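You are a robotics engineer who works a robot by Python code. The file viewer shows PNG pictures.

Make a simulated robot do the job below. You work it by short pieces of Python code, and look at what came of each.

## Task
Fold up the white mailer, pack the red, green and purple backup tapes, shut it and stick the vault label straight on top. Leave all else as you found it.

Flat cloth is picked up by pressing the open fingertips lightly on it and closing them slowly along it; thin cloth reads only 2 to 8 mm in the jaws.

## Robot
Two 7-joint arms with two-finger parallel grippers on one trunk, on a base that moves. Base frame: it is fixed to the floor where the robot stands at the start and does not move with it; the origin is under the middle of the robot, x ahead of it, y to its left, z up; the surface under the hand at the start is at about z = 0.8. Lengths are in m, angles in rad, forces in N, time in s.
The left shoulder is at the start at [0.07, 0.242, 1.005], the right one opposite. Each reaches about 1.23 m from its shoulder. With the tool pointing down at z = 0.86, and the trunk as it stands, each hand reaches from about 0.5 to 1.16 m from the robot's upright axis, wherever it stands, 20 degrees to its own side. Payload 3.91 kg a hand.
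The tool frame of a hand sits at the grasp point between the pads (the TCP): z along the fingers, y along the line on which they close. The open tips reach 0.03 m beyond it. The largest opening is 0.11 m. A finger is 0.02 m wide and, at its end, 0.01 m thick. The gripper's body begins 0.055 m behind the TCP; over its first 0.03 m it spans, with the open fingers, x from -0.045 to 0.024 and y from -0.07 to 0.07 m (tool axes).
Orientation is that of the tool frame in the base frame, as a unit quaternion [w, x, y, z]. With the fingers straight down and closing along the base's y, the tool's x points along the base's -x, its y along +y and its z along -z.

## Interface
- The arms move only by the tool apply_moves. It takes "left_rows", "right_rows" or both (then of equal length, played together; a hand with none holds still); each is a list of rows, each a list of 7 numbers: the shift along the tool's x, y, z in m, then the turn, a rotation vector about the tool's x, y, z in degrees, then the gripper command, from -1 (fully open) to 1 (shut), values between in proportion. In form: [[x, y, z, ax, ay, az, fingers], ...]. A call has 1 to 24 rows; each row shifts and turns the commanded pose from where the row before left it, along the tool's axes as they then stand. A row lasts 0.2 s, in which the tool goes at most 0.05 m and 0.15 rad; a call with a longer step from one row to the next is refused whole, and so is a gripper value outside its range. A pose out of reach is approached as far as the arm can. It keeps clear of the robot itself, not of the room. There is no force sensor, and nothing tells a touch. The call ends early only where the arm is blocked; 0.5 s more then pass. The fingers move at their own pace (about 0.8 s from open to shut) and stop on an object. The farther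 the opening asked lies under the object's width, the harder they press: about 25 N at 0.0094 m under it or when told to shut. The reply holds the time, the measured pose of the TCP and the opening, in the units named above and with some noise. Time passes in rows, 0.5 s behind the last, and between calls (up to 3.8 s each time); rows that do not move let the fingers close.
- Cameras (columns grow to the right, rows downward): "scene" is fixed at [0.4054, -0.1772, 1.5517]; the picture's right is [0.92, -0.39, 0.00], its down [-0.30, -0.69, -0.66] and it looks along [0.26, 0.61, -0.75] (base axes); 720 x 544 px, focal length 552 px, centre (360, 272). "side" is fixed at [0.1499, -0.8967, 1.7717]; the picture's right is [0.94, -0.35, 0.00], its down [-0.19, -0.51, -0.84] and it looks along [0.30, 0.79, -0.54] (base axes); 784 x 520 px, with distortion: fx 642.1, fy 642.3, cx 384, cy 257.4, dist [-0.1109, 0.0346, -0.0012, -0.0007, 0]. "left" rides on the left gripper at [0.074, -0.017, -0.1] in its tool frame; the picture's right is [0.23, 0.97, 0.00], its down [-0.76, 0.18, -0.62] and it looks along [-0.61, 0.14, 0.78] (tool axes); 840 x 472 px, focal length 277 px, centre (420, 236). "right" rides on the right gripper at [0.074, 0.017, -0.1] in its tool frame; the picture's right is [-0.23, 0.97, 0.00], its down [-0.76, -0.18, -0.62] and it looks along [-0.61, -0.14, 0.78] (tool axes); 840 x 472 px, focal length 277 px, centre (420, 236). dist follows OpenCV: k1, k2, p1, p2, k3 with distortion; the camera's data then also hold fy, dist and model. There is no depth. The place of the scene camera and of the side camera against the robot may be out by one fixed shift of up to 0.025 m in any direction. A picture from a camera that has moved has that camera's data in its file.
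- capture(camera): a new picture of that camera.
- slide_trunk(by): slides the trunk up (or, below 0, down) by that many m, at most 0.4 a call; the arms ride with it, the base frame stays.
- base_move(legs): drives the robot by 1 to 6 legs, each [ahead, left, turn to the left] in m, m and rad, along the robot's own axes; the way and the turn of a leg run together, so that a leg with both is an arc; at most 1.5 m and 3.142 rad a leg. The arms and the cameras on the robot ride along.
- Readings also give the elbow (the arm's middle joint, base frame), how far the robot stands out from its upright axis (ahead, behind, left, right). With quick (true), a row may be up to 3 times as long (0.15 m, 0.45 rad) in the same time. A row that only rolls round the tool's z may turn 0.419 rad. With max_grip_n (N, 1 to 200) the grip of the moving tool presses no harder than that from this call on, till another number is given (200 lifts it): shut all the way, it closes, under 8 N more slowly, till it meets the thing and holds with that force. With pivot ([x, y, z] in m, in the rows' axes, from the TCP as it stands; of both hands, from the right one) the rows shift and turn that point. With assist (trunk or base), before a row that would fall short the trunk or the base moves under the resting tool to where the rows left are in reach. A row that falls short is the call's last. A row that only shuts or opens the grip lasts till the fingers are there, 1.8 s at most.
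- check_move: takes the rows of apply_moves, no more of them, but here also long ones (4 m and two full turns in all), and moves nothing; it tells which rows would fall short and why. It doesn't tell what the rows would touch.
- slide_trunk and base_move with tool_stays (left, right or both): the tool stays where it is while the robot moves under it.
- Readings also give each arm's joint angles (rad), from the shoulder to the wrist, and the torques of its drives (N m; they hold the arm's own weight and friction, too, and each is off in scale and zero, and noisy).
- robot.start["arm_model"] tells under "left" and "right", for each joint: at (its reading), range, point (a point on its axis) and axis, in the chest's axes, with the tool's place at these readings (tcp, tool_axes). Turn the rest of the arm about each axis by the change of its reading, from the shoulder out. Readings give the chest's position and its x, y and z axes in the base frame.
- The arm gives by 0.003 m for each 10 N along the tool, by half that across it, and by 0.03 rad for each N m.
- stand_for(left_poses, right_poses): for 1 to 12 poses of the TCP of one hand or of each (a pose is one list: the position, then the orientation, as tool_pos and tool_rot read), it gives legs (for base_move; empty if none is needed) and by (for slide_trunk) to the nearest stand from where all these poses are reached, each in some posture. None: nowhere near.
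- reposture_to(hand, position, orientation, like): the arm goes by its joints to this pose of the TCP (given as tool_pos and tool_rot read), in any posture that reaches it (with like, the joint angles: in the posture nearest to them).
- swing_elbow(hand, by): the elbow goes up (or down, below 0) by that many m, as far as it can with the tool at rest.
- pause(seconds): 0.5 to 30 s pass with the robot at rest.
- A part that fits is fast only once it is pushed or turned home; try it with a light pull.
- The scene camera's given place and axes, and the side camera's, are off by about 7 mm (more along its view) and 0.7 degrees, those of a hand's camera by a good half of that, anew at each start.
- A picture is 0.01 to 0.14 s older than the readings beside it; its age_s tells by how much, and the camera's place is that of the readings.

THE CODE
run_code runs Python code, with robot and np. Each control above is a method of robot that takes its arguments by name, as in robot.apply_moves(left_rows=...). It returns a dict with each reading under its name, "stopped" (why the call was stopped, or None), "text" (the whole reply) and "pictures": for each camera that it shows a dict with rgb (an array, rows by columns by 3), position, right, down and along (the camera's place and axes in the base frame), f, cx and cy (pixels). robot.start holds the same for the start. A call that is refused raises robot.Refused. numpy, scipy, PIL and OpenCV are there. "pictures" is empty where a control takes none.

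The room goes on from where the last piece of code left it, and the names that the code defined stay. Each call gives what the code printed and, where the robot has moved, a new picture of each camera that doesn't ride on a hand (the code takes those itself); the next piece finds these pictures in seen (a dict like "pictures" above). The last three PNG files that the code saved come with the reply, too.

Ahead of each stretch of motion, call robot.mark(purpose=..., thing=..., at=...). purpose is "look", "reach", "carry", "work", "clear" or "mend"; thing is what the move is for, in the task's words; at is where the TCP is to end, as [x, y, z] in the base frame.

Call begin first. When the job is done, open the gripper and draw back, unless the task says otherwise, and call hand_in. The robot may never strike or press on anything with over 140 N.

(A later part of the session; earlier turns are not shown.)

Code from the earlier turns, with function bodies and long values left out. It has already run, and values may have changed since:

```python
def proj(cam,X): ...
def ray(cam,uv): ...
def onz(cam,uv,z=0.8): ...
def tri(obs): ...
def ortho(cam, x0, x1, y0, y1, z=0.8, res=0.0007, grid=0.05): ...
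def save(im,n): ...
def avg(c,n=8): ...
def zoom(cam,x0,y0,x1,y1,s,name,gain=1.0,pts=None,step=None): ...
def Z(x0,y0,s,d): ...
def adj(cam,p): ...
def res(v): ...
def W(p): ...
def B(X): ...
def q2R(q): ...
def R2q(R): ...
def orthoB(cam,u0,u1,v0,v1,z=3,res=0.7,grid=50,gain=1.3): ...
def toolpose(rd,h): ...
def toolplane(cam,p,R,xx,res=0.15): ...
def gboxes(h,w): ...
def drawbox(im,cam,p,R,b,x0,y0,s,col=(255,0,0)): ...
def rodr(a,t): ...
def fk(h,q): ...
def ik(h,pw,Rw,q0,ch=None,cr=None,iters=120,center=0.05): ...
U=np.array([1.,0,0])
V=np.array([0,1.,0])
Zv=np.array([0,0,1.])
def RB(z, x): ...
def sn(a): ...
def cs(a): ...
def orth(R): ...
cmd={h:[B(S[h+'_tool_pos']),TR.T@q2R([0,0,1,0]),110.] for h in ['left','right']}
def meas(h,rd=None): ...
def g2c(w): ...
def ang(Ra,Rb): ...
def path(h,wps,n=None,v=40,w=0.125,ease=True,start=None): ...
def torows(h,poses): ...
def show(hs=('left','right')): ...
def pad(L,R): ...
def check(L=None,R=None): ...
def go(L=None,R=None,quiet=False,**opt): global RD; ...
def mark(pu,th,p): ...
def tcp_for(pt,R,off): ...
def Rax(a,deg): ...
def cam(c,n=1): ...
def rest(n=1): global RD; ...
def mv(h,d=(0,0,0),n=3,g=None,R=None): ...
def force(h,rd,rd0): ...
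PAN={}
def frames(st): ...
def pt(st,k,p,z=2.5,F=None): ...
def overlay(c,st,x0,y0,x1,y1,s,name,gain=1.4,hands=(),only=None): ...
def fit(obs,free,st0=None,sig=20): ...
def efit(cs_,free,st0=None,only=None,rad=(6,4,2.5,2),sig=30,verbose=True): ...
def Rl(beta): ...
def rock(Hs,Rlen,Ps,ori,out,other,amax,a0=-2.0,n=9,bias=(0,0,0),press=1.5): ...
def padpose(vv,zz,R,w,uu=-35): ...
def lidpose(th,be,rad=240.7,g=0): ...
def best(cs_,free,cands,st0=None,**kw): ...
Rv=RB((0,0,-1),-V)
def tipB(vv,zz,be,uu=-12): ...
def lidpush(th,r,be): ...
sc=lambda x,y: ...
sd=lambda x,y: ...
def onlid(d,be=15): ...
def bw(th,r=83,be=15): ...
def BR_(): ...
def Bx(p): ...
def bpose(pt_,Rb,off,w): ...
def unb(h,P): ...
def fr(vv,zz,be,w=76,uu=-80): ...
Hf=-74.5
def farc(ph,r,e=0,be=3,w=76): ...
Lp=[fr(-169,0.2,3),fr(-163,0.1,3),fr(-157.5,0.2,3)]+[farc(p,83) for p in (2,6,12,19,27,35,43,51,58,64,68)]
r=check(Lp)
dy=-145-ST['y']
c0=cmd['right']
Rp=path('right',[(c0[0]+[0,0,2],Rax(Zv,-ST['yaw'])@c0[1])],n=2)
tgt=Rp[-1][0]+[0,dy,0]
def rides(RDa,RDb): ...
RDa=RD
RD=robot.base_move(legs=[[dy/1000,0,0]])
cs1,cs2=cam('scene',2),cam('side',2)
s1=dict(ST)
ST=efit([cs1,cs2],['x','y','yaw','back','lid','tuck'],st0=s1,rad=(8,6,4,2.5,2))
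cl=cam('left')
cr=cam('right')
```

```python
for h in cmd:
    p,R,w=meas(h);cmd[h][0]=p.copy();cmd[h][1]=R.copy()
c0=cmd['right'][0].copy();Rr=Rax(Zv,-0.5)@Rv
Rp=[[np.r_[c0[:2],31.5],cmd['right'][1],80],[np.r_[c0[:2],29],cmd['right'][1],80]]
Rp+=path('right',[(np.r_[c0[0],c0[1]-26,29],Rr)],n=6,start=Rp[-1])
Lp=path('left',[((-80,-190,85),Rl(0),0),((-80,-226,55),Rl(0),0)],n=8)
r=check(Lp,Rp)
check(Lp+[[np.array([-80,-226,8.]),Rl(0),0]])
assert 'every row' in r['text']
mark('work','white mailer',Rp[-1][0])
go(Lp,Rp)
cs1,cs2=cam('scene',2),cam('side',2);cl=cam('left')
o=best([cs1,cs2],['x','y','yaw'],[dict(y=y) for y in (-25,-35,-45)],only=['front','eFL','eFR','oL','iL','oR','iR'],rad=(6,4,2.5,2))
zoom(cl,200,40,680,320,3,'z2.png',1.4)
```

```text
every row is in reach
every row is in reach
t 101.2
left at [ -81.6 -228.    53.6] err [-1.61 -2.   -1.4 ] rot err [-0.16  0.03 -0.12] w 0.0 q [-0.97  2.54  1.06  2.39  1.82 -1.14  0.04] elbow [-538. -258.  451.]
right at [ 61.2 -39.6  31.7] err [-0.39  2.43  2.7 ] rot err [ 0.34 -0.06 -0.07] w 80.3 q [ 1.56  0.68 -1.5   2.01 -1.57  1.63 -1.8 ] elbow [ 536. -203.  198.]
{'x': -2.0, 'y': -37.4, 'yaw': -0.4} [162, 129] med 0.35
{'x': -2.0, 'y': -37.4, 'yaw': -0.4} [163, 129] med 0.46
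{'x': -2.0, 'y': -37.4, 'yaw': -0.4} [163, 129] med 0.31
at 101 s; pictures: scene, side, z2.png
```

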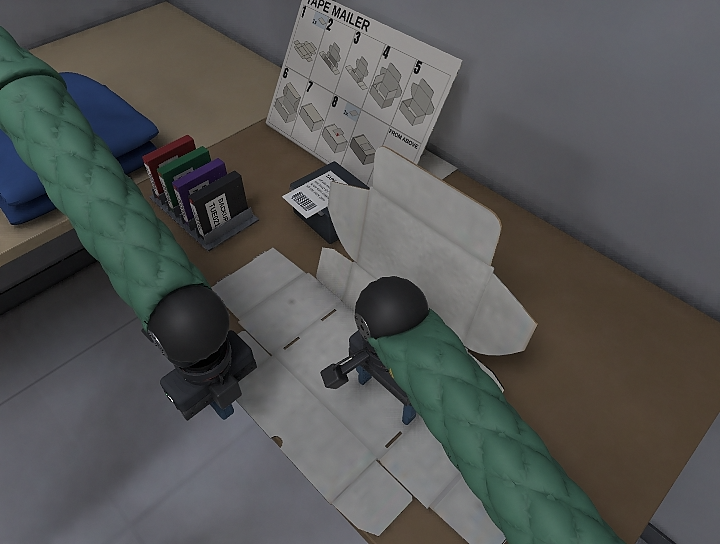

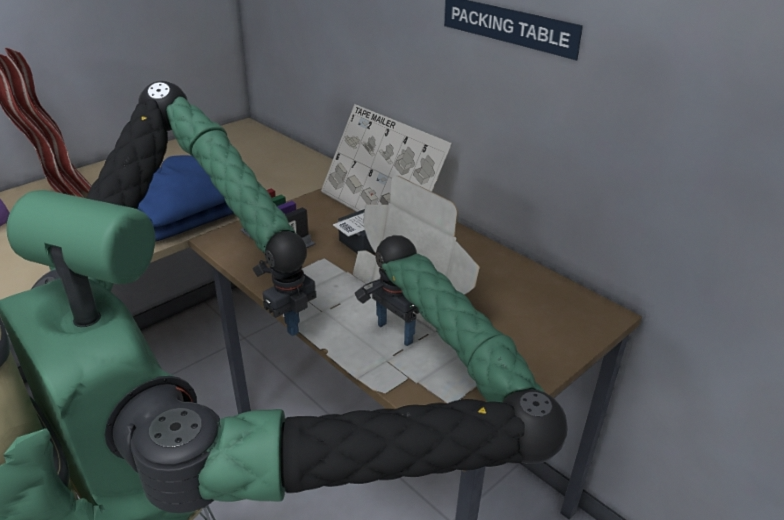

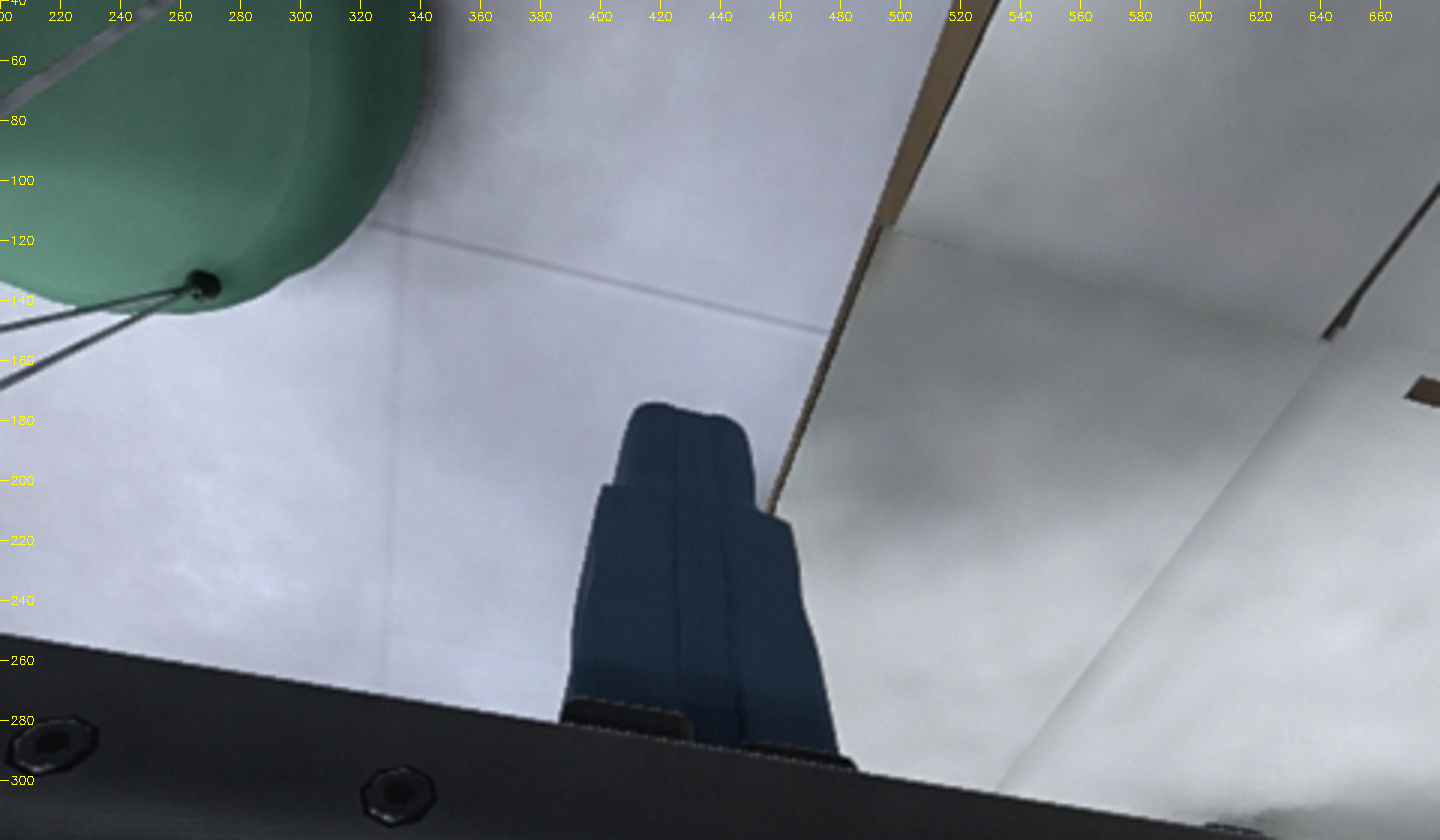

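```python
ST=o[-1]
c0=cmd['right'][0].copy();Rr=cmd['right'][1]
Rp=[[np.array(p,float),Rr,80] for p in [(62,-38,37),(62,-24,39),(62,-11,37),(62,-10,31),(62,-11,28.5),(62,-17,28.5),(62,-24,28.5),(62,-28,28.5),(62,-26,25)]]
Lp=path('left',[((-80,-232,40),),((-80,-232,8),)],n=9)
r=check(Lp,Rp)
assert 'every row' in r['text']
mark('reach','white mailer',Lp[-1][0])
go(Lp,Rp)
cs1,cs2=cam('scene',2),cam('side',2);cl=cam('left')
s1=dict(ST);s1.update(y=-49)
ST=efit([cs1,cs2],['x','y','yaw'],st0=s1,only=['front','eFL','eFR','oL','iL','oR','iR'],rad=(6,4,2.5,2))
ST=efit([cs1,cs2],['back','lid','tuck'],rad=(8,6,4,2.5,2))
overlay(cl,ST,200,40,680,320,3,'z2.png',hands=('left',))
print(pt(ST,'front',(-80,-166)))
```

```text
every row is in reach
t 103.4
left at [ -80.9 -234.1    8.1] err [-0.87 -2.09  0.1 ] rot err [-0.16  0.03 -0.12] w 0.0 q [-1.04  2.56  1.03  2.41  1.71 -1.1   0.1 ] elbow [-529. -232.  426.]
right at [ 61.4 -23.4  31.6] err [-0.59  2.62  6.6 ] rot err [ 0.45 -0.09  0.04] w 80.1 q [ 1.55  0.67 -1.5   1.97 -1.58  1.63 -1.83] elbow [ 534. -205.  197.]
{'x': -2.8, 'y': -49.1, 'yaw': -1.1} [145, 126] med 0.37
{'back': 72.6, 'lid': 4.7, 'tuck': 10.8} [278, 283] med 0.5
[ -85.8447 -213.5915    2.5   ]
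at 103 s; pictures: scene, side, z2.png
```

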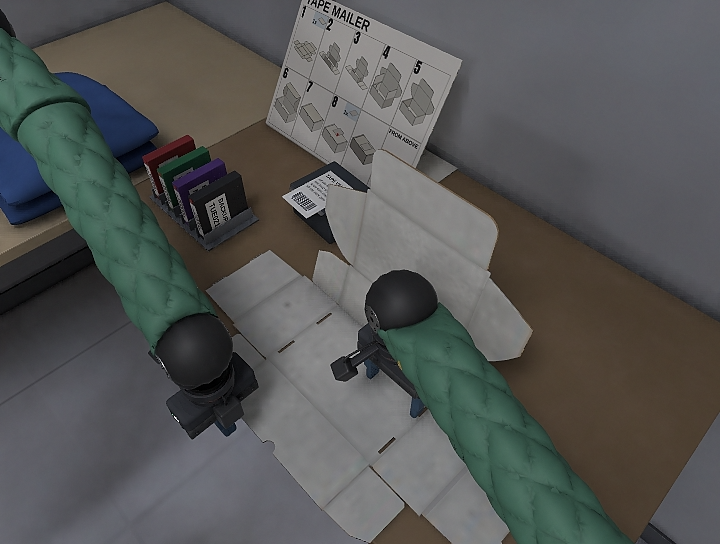

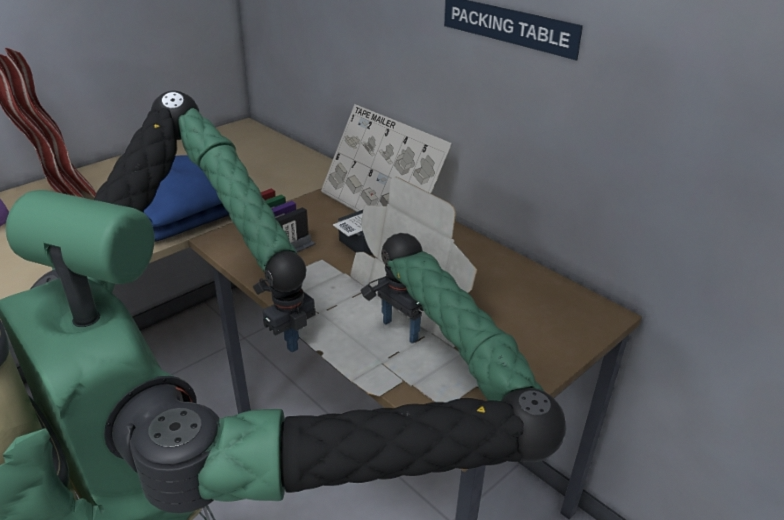

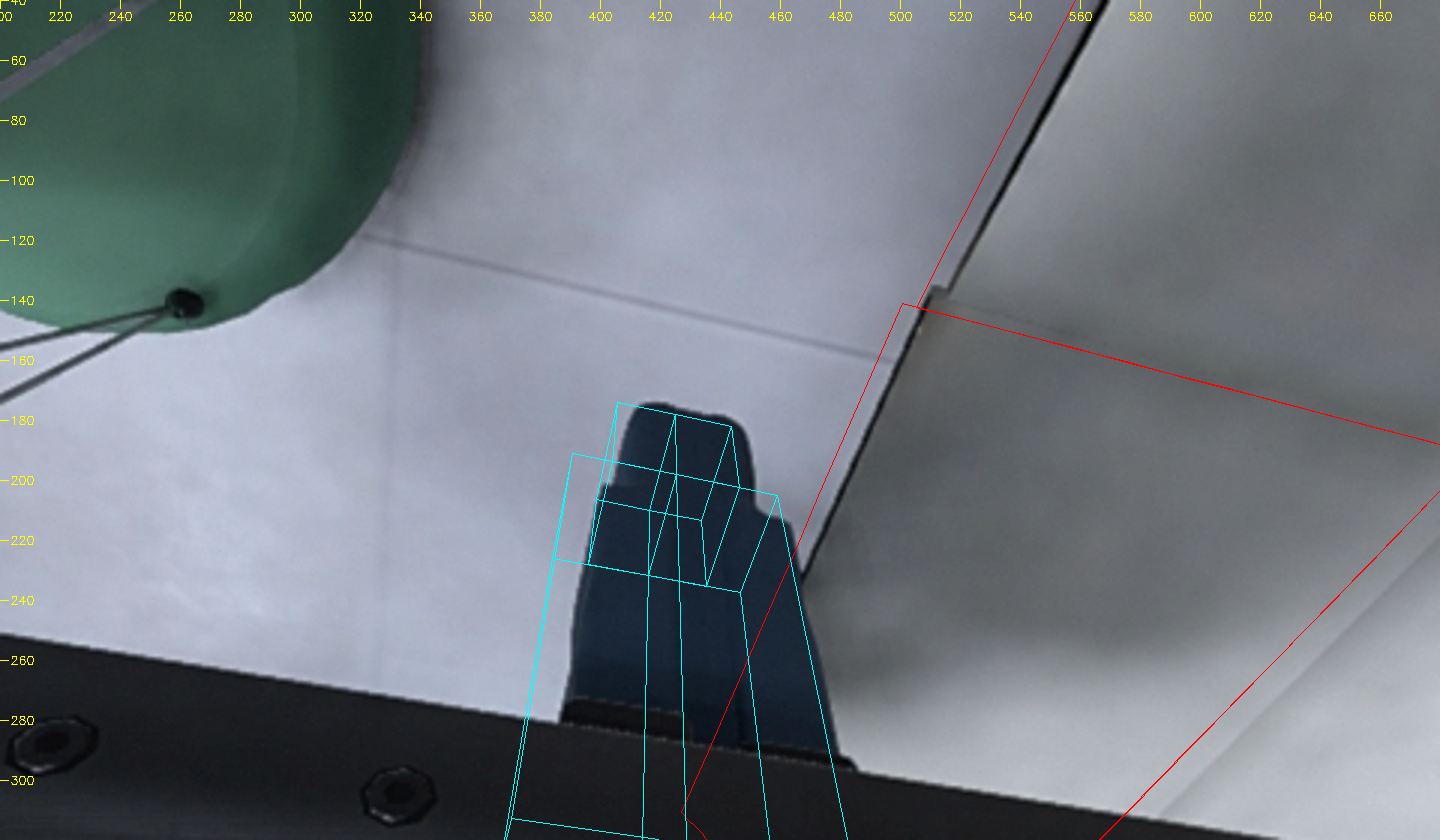

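```python
Hf=-122.7
def fC(vv,zz,be=0,uu=-80): R=Rl(be);return [tcp_for((uu,vv,zz),R,(0,10,30)),R,0]
Lp=[fC(-213,-22),fC(-206,-22)]
for ph,itf in [(3,6),(9,7),(16,7),(24,6),(33,4),(43,2),(54,1),(66,0),(78,0)]:
    Lp.append(fC(Hf-88.5*cs(ph)-1.5*sn(ph)+itf,1.5+88.5*sn(ph)-1.5*cs(ph)-21))
def fface(ph,r=66): return fC(Hf-r*cs(ph)-1.5*sn(ph),1.5+r*sn(ph)-1.5*cs(ph))
Lp+=[fface(p) for p in (92,105,117,127,133,136)]
r=check(Lp)
assert 'every row' in r['text']
mark('work','white mailer',Lp[-1][0])
go(Lp)
cl=cam('left');cs1,cs2=cam('scene'),cam('side')
zoom(cl,100,0,700,320,2.4,'z2.png',1.4);zoom(cs1,180,220,520,544,4,'z1.png',1.4)
```

```text
every row is in reach
t 107.1
left at [-80.5 -87.9  80.1] err [-0.54 -1.65  1.67] rot err [-0.16  0.03 -0.12] w 0.0 q [-1.02  2.55  1.08  2.1   1.9  -1.22 -0.24] elbow [-532. -239.  434.]
right at [ 62.8 -23.6  33.7] err [0.82 2.39 8.7 ] rot err [ 0.25  0.07 -0.07] w 80.0 q [ 1.55  0.67 -1.5   1.97 -1.58  1.63 -1.83] elbow [ 534. -205.  197.]
at 107 s; pictures: scene, side, z2.png, z1.png
```

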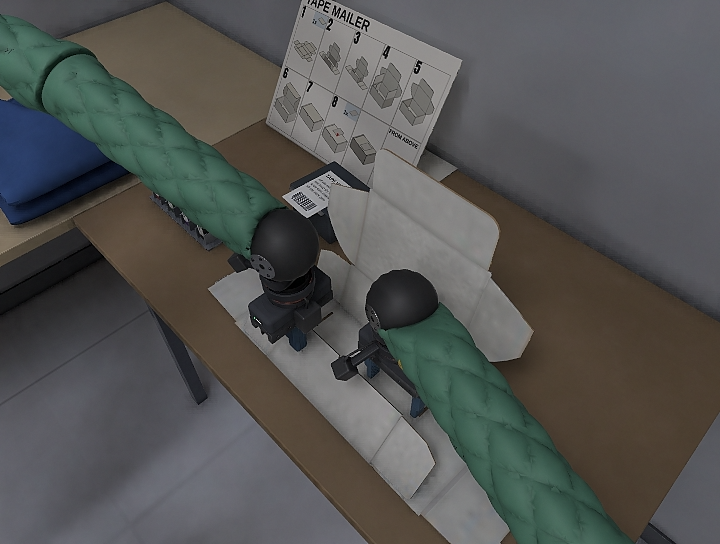

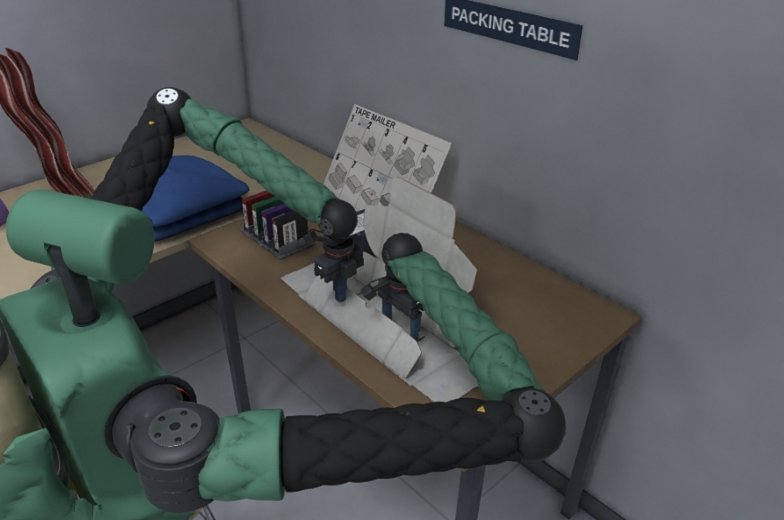

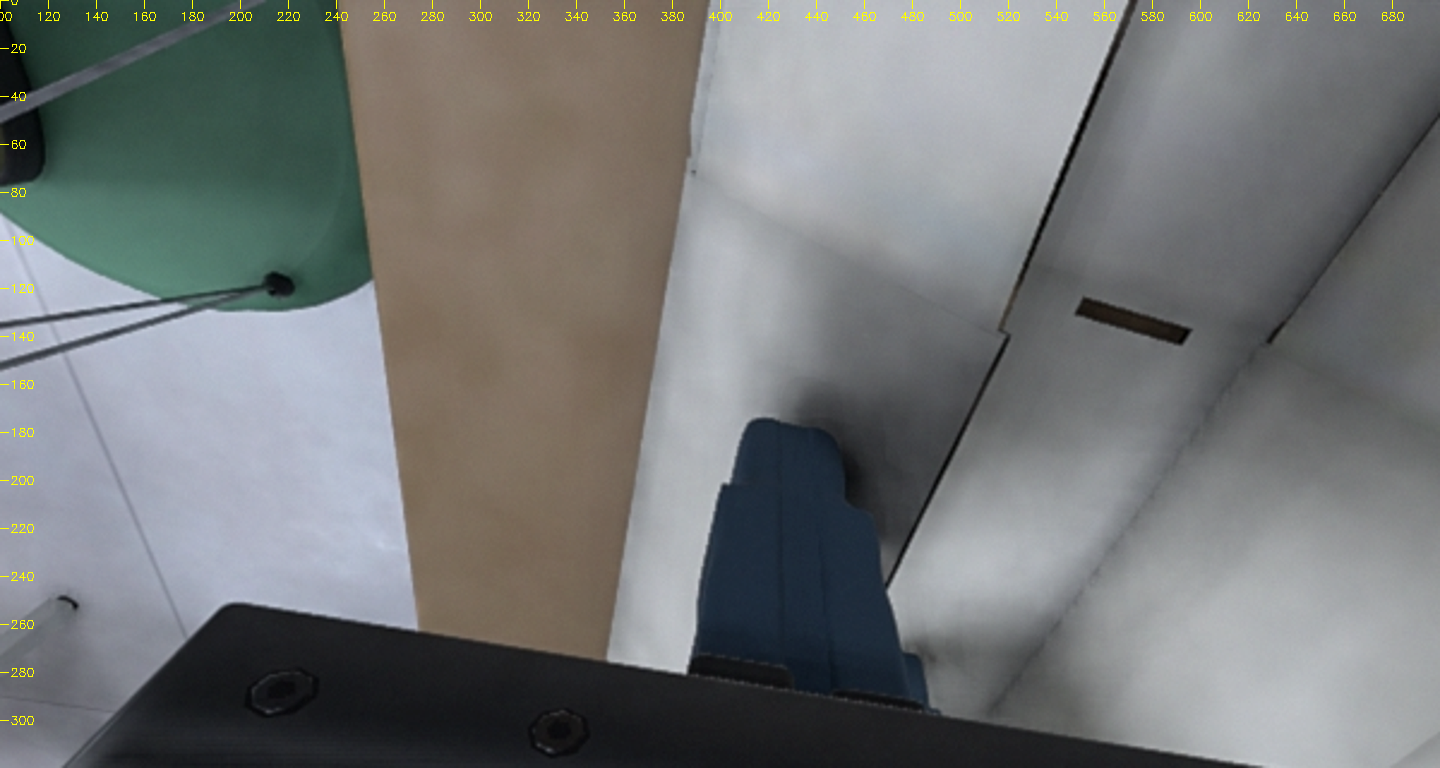

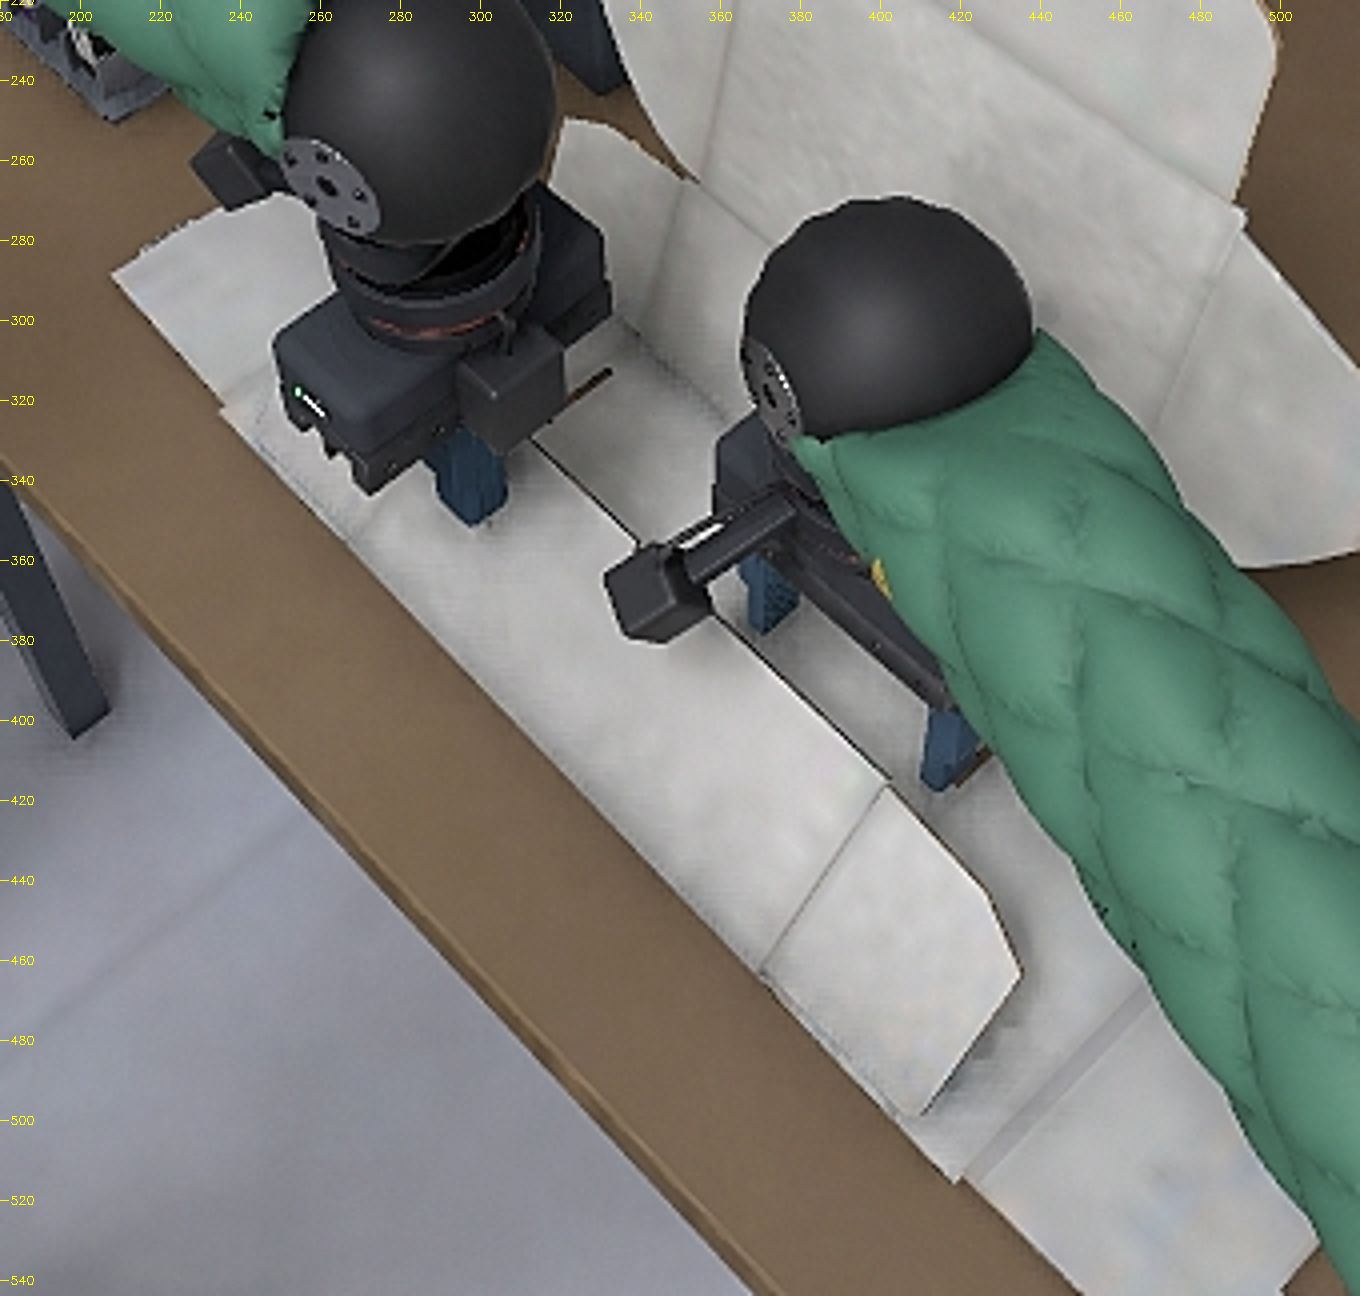

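```python
s1=dict(ST);s1.update(front=131,yaw=-2.2,y=-46)
s1=efit([cs1,cs2],['x','y','yaw'],st0=s1,only=['oL','iL','oR','iR'],rad=(6,4,2.5,2))
ST=efit([cs1,cs2],['x','y','yaw','front','back','lid','tuck'],st0=s1,rad=(6,4,2.5,2))
d=140-ST['front']
Lp=[fface(136+d*t) for t in (0.4,0.8,1.0)]
mark('work','white mailer',Lp[-1][0])
go(Lp)
cs1,cs2=cam('scene'),cam('side')
s1=dict(ST);s1.update(front=139)
ST=efit([cs1,cs2],['x','y','yaw','front','back','lid','tuck','eFR'],st0=s1,rad=(4,2.5,2))
overlay(cs1,ST,180,120,560,544,3,'z1.png')
```

```text
{'x': -3.6, 'y': -47.4, 'yaw': -1.6} [70, 79] med 0.25
{'x': -3.6, 'y': -47.9, 'yaw': -1.6, 'front': 132.6, 'back': 71.5, 'lid': 6.0, 'tuck': 10.7} [324, 331] med 0.45
t 107.9
left at [-80.6 -82.9  73.1] err [-0.64 -2.36  1.08] rot err [-0.25 -0.03 -0.12] w 0.0 q [-1.03  2.56  1.08  2.08  1.89 -1.22 -0.24] elbow [-532. -239.  431.]
right at [ 62.8 -23.6  33.7] err [0.82 2.39 8.7 ] rot err [ 0.34 -0.07 -0.19] w 80.0 q [ 1.55  0.67 -1.5   1.97 -1.58  1.63 -1.83] elbow [ 534. -205.  197.]
{'x': -3.3, 'y': -47.8, 'yaw': -1.7, 'front': 138.5, 'back': 71.6, 'lid': 5.9, 'tuck': 10.5, 'eFR': -5.6} [316, 333] med 0.3
at 108 s; pictures: scene, side, z1.png
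```

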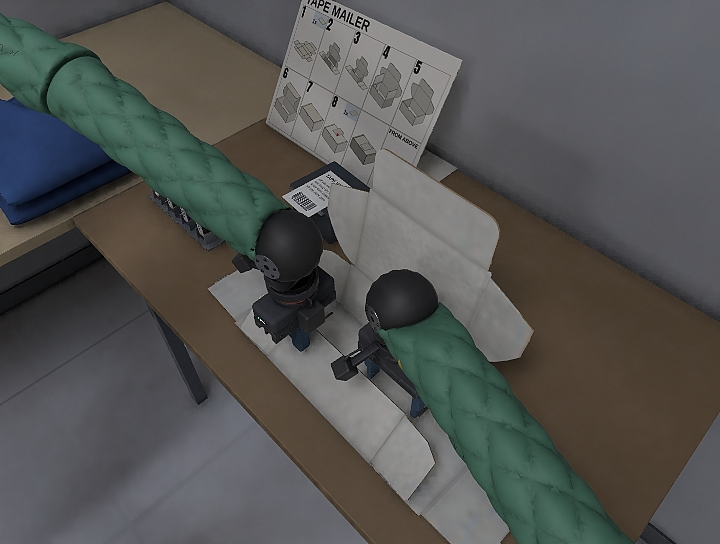

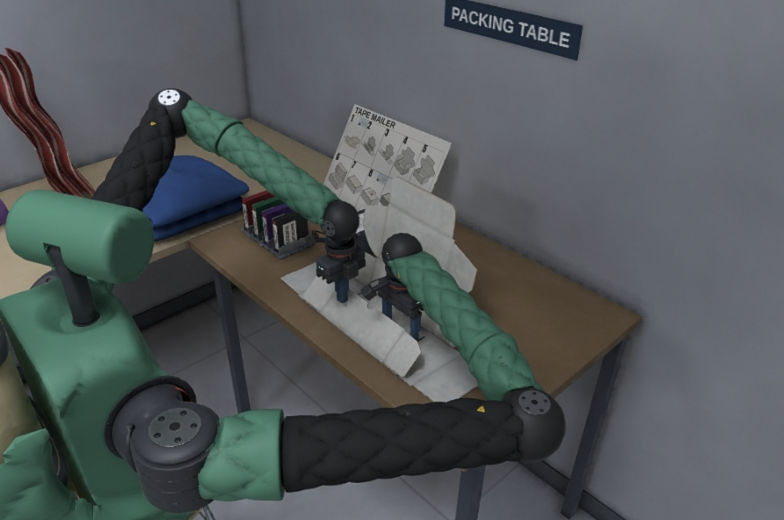

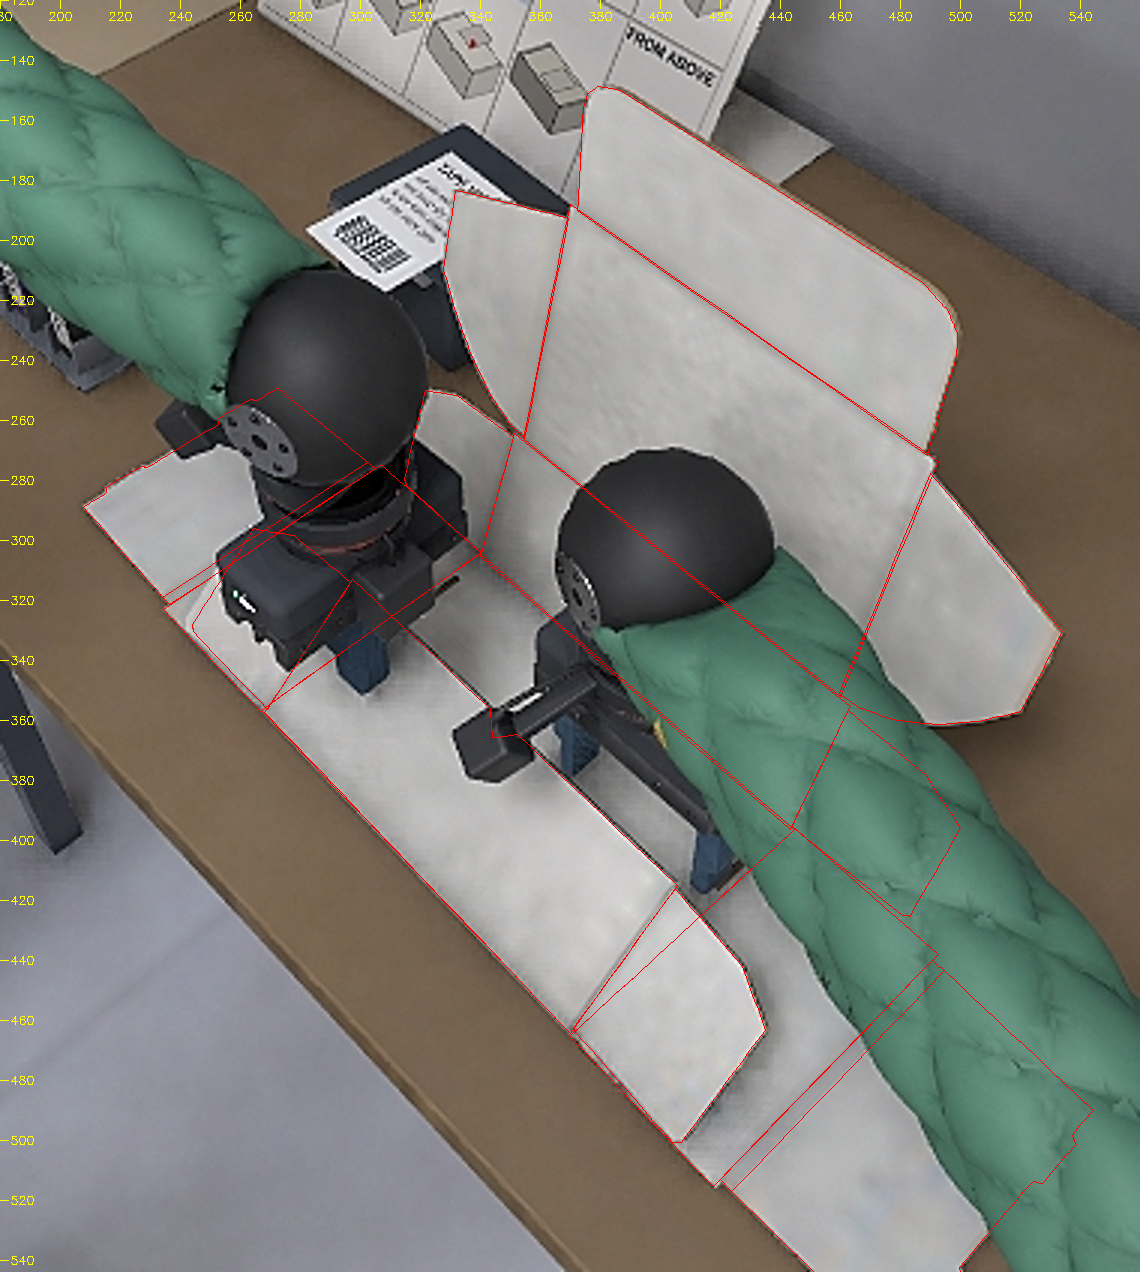

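```python
go([fface(136+d+2),fface(136+d+3.5)])
RD=robot.pause(seconds=5);show(('left',))
cs1,cs2=cam('scene'),cam('side')
ST=efit([cs1,cs2],['x','y','yaw','front','back','lid','tuck','eFR'],rad=(4,2.5,2))
def lean(R0,du,dv):
    """lean the hand's top toward +u by du, toward +v by dv (degrees)"""
    return Rax(V,du)@Rax(U,-dv)@R0
Rl0=Rl(0)
def earpose(end,s,psi,R,r=55,z=20,gap=0):
    # end -1 front, +1 back; s -1 left, +1 right; finger tip centre placed against the ear's outer face
    d=np.array([s*cs(psi),-end*sn(psi),0]);n=np.array([s*sn(psi),end*cs(psi),0])
    sup=10*(abs(n@R[:,0])+abs(n@R[:,1]))
    c=np.array([s*118.5,end*77.5,z])+r*d+(1.5+sup+gap)*n
    return bpose(c,R,(0,0,30),0)
pe=unb('left',earpose(-1,-1,0,lean(Rl0,-8,-5),gap=16))
Lp=path('left',[fface(130,68),fface(112,68),fface(92,66),(fface(76,62)[0]+[-15,-3,0],),(pe[0]+[35,-2,12],),pe],v=28);print(len(Lp))
r=check(Lp)
assert 'every row' in r['text']
mark('reach','white mailer',pe[0])
go(Lp)
cl=cam('left');cs1,cs2=cam('scene',2),cam('side',2)
o=best([cs1,cs2],['front','eFR'],[dict(front=f,eFR=-1) for f in (76,82,88,94)],rad=(6,4,2.5,2))
zoom(cs1,160,220,520,544,4,'z1.png',1.4);save(cl['rgb'],'l.png')
```

```text
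t 108.9
left at [-79.1 -80.1  71.9] err [ 0.89 -1.9   3.14] rot err [-0.16  0.03 -0.12] w 0.0 q [-1.03  2.56  1.07  2.08  1.89 -1.21 -0.25] elbow [-526. -233.  431.]
right at [ 62.8 -23.6  33.7] err [0.82 2.39 8.7 ] rot err [ 0.34 -0.07 -0.19] w 80.0 q [ 1.55  0.67 -1.5   1.97 -1.58  1.63 -1.83] elbow [ 534. -205.  197.]
left at [-79.2 -79.8  71.4] err [ 0.82 -1.55  2.64] rot err [-0.16  0.03 -0.12] w 0.0 q [-1.03  2.56  1.07  2.08  1.89 -1.21 -0.24] elbow [-527. -237.  431.]
{'x': -5.1, 'y': -47.8, 'yaw': -1.7, 'front': 141.7, 'back': 71.3, 'lid': 5.7, 'tuck': 11.8, 'eFR': -10.6} [310, 326] med 0.33
9
every row is in reach
t 116.7
left at [-185.5 -151.2   48.6] err [-0.3  -2.09  0.31] rot err [-0.01 -0.28 -0.05] w 0.0 q [-0.92  2.27  0.91  2.34  1.73 -1.04 -0.28] elbow [-652. -338.  412.]
right at [ 62.8 -23.6  33.7] err [0.82 2.39 8.7 ] rot err [ 0.34 -0.07 -0.19] w 80.0 q [ 1.55  0.67 -1.5   1.97 -1.58  1.63 -1.83] elbow [ 534. -205.  197.]
{'front': 82.4, 'eFR': -0.7} [336, 360] med 0.5
{'front': 82.5, 'eFR': -0.8} [336, 360] med 0.5
{'front': 82.4, 'eFR': -0.7} [336, 360] med 0.5
{'front': 82.5, 'eFR': -0.7} [336, 360] med 0.5
at 117 s; pictures: scene, side, z1.png, l.png
```

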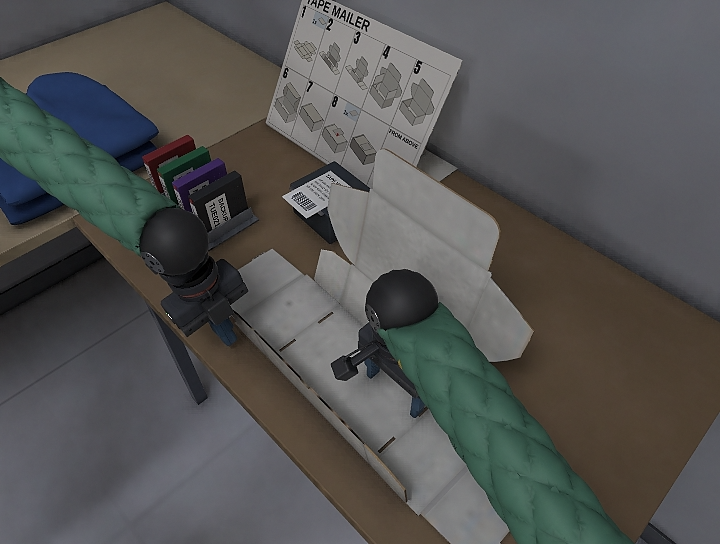

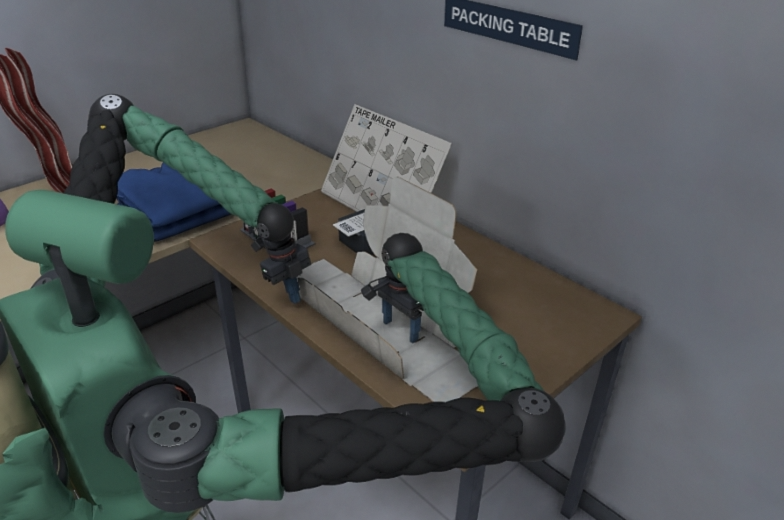

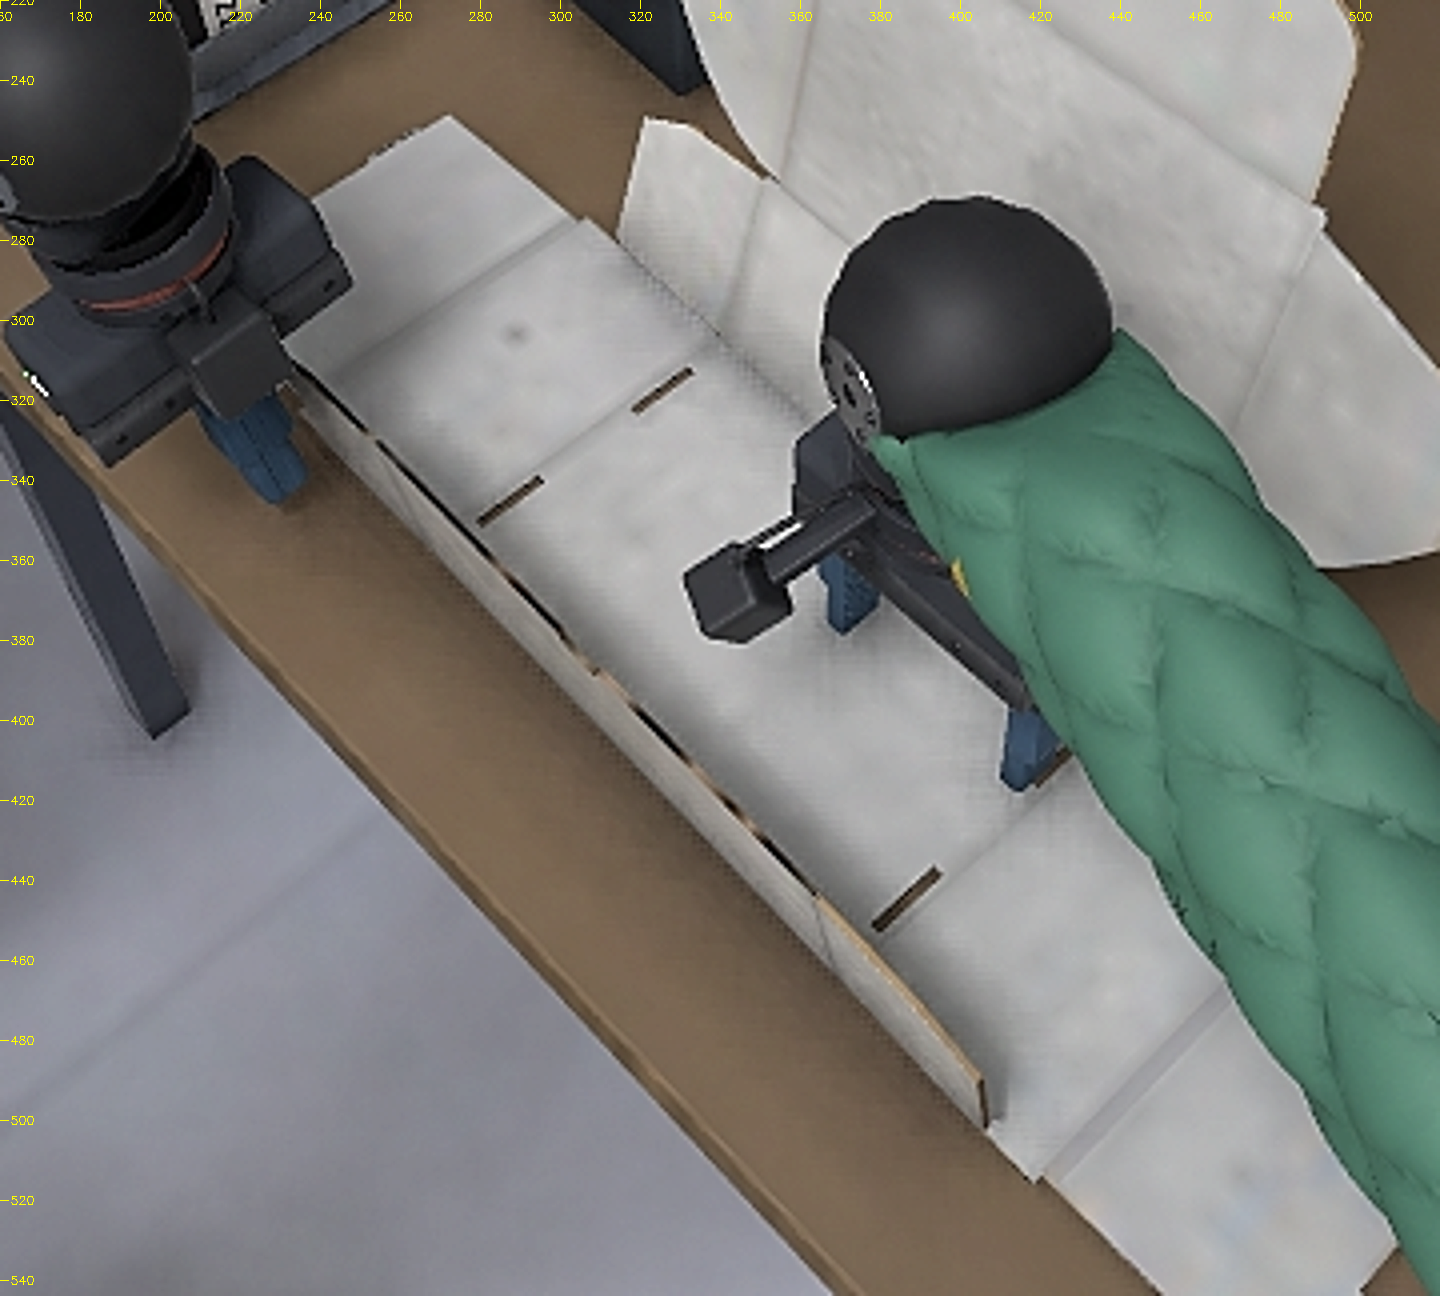

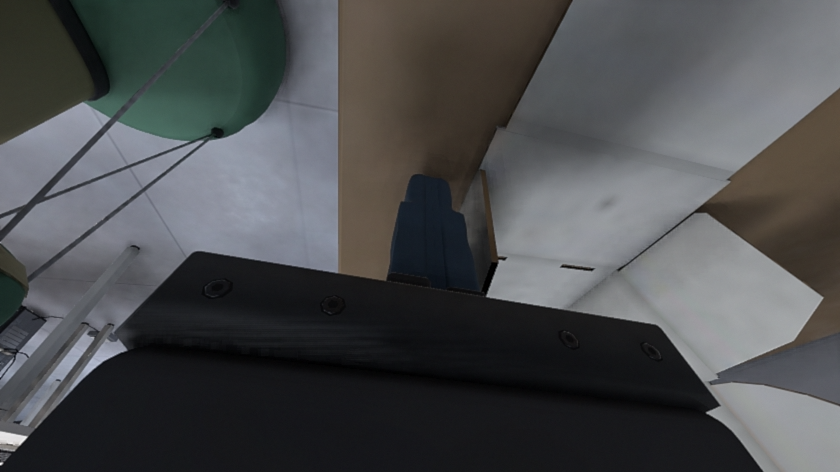

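```python
print({k:round(float(v),1) for k,v in ST.items()})
try: print({k:round(float(v),1) for k,v in o[-1].items()})
except Exception as e: print(e)
print(PAN)
show()
cS=cam('scene',3);cD=cam('side',3);cL=cam('left');cR=cam('right')
save(cS['rgb'],'a.png');save(cD['rgb'],'b.png');save(np.vstack([cL['rgb'],cR['rgb']]),'c.png')
```

```text
{'front': 141.7, 'back': 71.3, 'lid': 5.7, 'tuck': 11.8, 'eFR': -10.6, 'eBR': -3.5, 'dR': 0.0, 'oR': 0.0, 'sR': 0.0, 'iR': 0.0, 'eFL': 0.0, 'eBL': -1.2, 'dL': 0.0, 'oL': 0.0, 'sL': 0.0, 'iL': 0.0, 'x': -5.1, 'y': -47.8, 'yaw': -1.7, 'z': 0.0}
{'front': 82.5, 'back': 71.3, 'lid': 5.7, 'tuck': 11.8, 'eFR': -0.7, 'eBR': -3.5, 'dR': 0.0, 'oR': 0.0, 'sR': 0.0, 'iR': 0.0, 'eFL': 0.0, 'eBL': -1.2, 'dL': 0.0, 'oL': 0.0, 'sL': 0.0, 'iL': 0.0, 'x': -5.1, 'y': -47.8, 'yaw': -1.7, 'z': 0.0}
{'floor': (None, None, None, [(-120, -77.5), (120, -77.5), (120, 77.5), (-120, 77.5)]), 'front': ('floor', (0, -77.5), (-1, 0, 0), [(-118.5, -77.5), (118.5, -77.5), (118.5, -166), (10, -166), (0, -156), (-10, -166), (-118.5, -166)]), 'back': ('floor', (0, 77.5), (1, 0, 0), [(-118.5, 77.5), (118.5, 77.5), (118.5, 167), (-118.5, 167)]), 'lid': ('back', (0, 168), (1, 0, 0), [(-112, 168), (112, 168), (112, 317.5), (-112, 317.5)]), 'tuck': ('lid', (0, 317), (1, 0, 0), [(-106.5, 317), (106.5, 317), (106.5, 376), (104, 386), (98, 393), (84, 398.5), (-84, 398.5), (-98, 393), (-104, 386), (-106.5, 376)]), 'eFR': ('front', (118.5, 0), (0, -1, 0), [(118.5, -80), (187, -80), (190, -83), (190, -148), (165, -161), (118.5, -164)]), 'eBR': ('back', (118.5, 0), (0, -1, 0), [(118.5, 80), (187, 80), (190, 83), (190, 148), (165, 161), (118.5, 164)]), 'dR': ('lid', (111, 0), (0, -1, 0), [(111, 169), (122, 170), (140, 178), (160, 194), (176, 212), (190, 232), (190, 282), (111, 310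)]), 'oR': ('floor', (120, 0), (0, -1, 0), [(120, -78.5), (211, -78.5), (211, 78.5), (120, 78.5)]), 'sR': ('oR', (211, 0), (0, -1, 0), [(211, -74), (218, -74), (218, 74), (211, 74)]), 'iR': ('sR', (218, 0), (0, -1, 0), [(218, -74), (304.5, -71), (304.5, -55), (308, -53), (308, -28), (304.5, -26), (304.5, 26), (308, 28), (308, 53), (304.5, 55), (304.5, 71), (218, 74)]), 'eFL': ('front', (-118.5, 0), (0, 1, 0), [(-118.5, -80), (-187, -80), (-190, -83), (-190, -148), (-165, -161), (-118.5, -164)]), 'eBL': ('back', (-118.5, 0), (0, 1, 0), [(-118.5, 80), (-187, 80), (-190, 83), (-190, 148), (-165, 161), (-118.5, 164)]), 'dL': ('lid', (-111, 0), (0, 1, 0), [(-111, 169), (-122, 170), (-140, 178), (-160, 194), (-176, 212), (-190, 232), (-190, 282), (-111, 310)]), 'oL': ('floor', (-120, 0), (0, 1, 0), [(-120, -78.5), (-211, -78.5), (-211, 78.5), (-120, 78.5)]), 'sL': ('oL', (-211, 0), (0, 1, 0), [(-211, -74), (-218, -74), (-218, 74), (-211, 74)]), 'iL': ('sL', (-218, 0), (0, 1, 0), [(-218, -74), (-304.5, -71), (-304.5, -55), (-308, -53), (-308, -28), (-304.5, -26), (-304.5, 26), (-308, 28), (-308, 53), (-304.5, 55), (-304.5, 71), (-218, 74)])}
left at [-185.5 -151.2   48.6] err [-0.3  -2.09  0.31] rot err [-0.01 -0.28 -0.05] w 0.0 q [-0.92  2.27  0.91  2.34  1.73 -1.04 -0.28] elbow [-652. -338.  412.]
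right at [ 62.8 -23.6  33.7] err [0.82 2.39 8.7 ] rot err [ 0.34 -0.07 -0.19] w 80.0 q [ 1.55  0.67 -1.5   1.97 -1.58  1.63 -1.83] elbow [ 534. -205.  197.]
at 117 s; pictures: a.png, b.png, c.png
```

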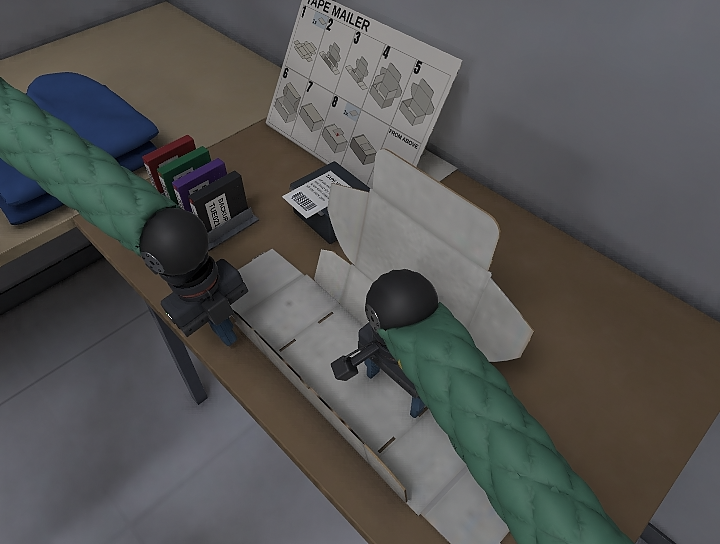

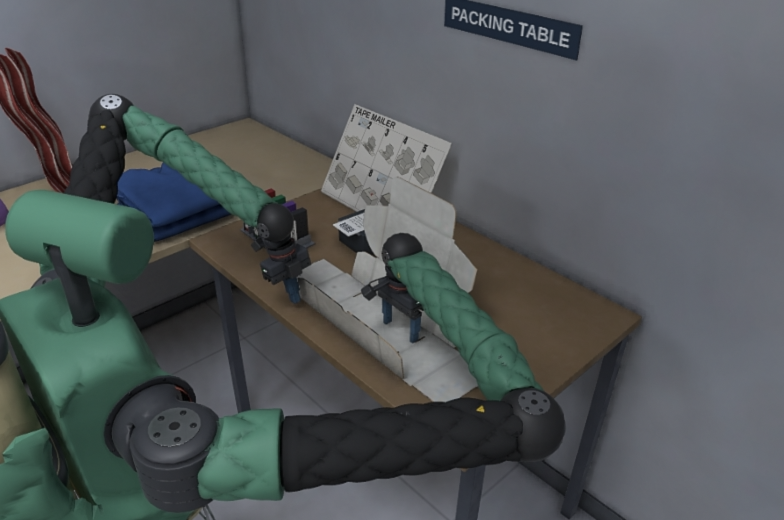

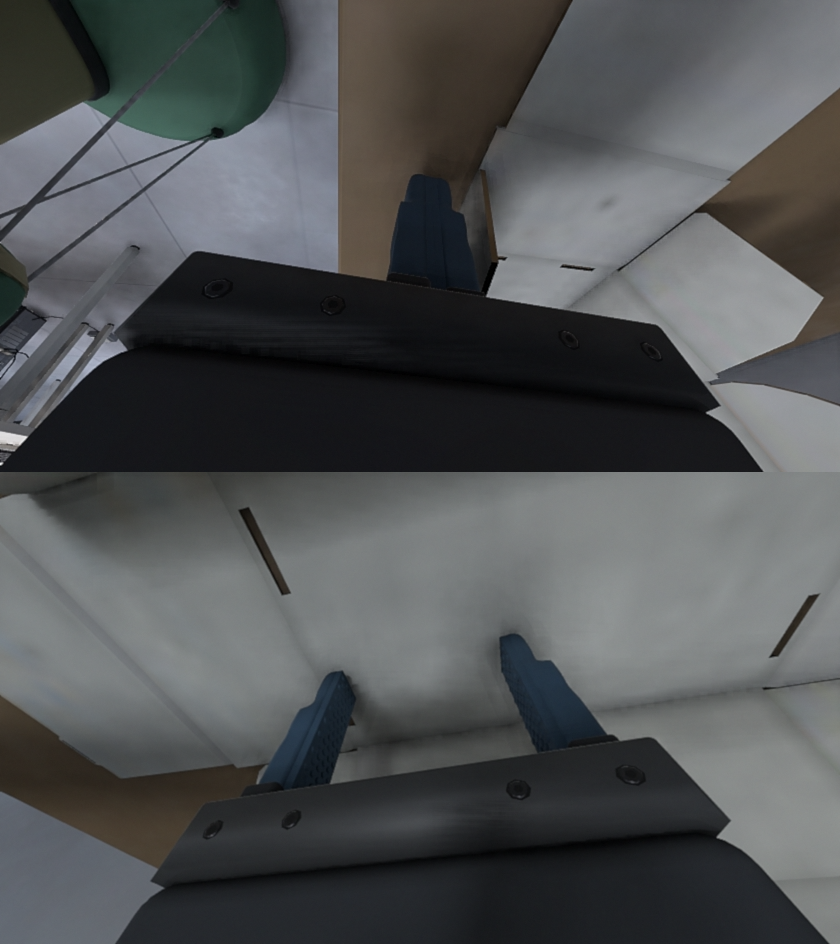

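```python
ST=o[-1]
Re=lean(Rl0,-8,-5)
wp=[unb('left',earpose(-1,-1,a,Re)) for a in (5,25,45,65,85,105,125,140,151)]
L=path('left',wp,n=12)
check(L)
mark('work','fold in the front-left ear of the mailer',L[-1][0])
go(L)
cS=cam('scene');cD=cam('side');cL=cam('left');cR=cam('right')
os_=best([cS,cD],['front','eFL'],[dict(front=75,eFL=145),dict(front=65,eFL=140)],only=['front','eFL','eFR'])
a=overlay(cS,os_[0],160,230,460,520,3,None);b=zoom(cS,160,230,460,520,3,None,1.4)
save(np.hstack([a,b]),'a.png');save(np.vstack([cL['rgb'],cR['rgb']]),'c.png')
```

```text
every row is in reach
t 119.5
left at [-88.6 -85.3  48.5] err [-1.16 -0.65  0.21] rot err [-0.04 -0.02 -0.04] w 0.0 q [-1.    2.51  0.99  2.16  1.79 -1.   -0.23] elbow [-553. -255.  435.]
right at [ 62.8 -23.6  33.7] err [0.82 2.39 8.7 ] rot err [ 0.34 -0.07 -0.19] w 80.0 q [ 1.55  0.67 -1.5   1.97 -1.58  1.63 -1.83] elbow [ 534. -205.  197.]
{'front': 77.6, 'eFL': 145.0} [112, 99] med 0.55
{'front': 73.4, 'eFL': 142.0} [133, 57] med 0.5
at 119 s; pictures: scene, side, a.png, c.png
```

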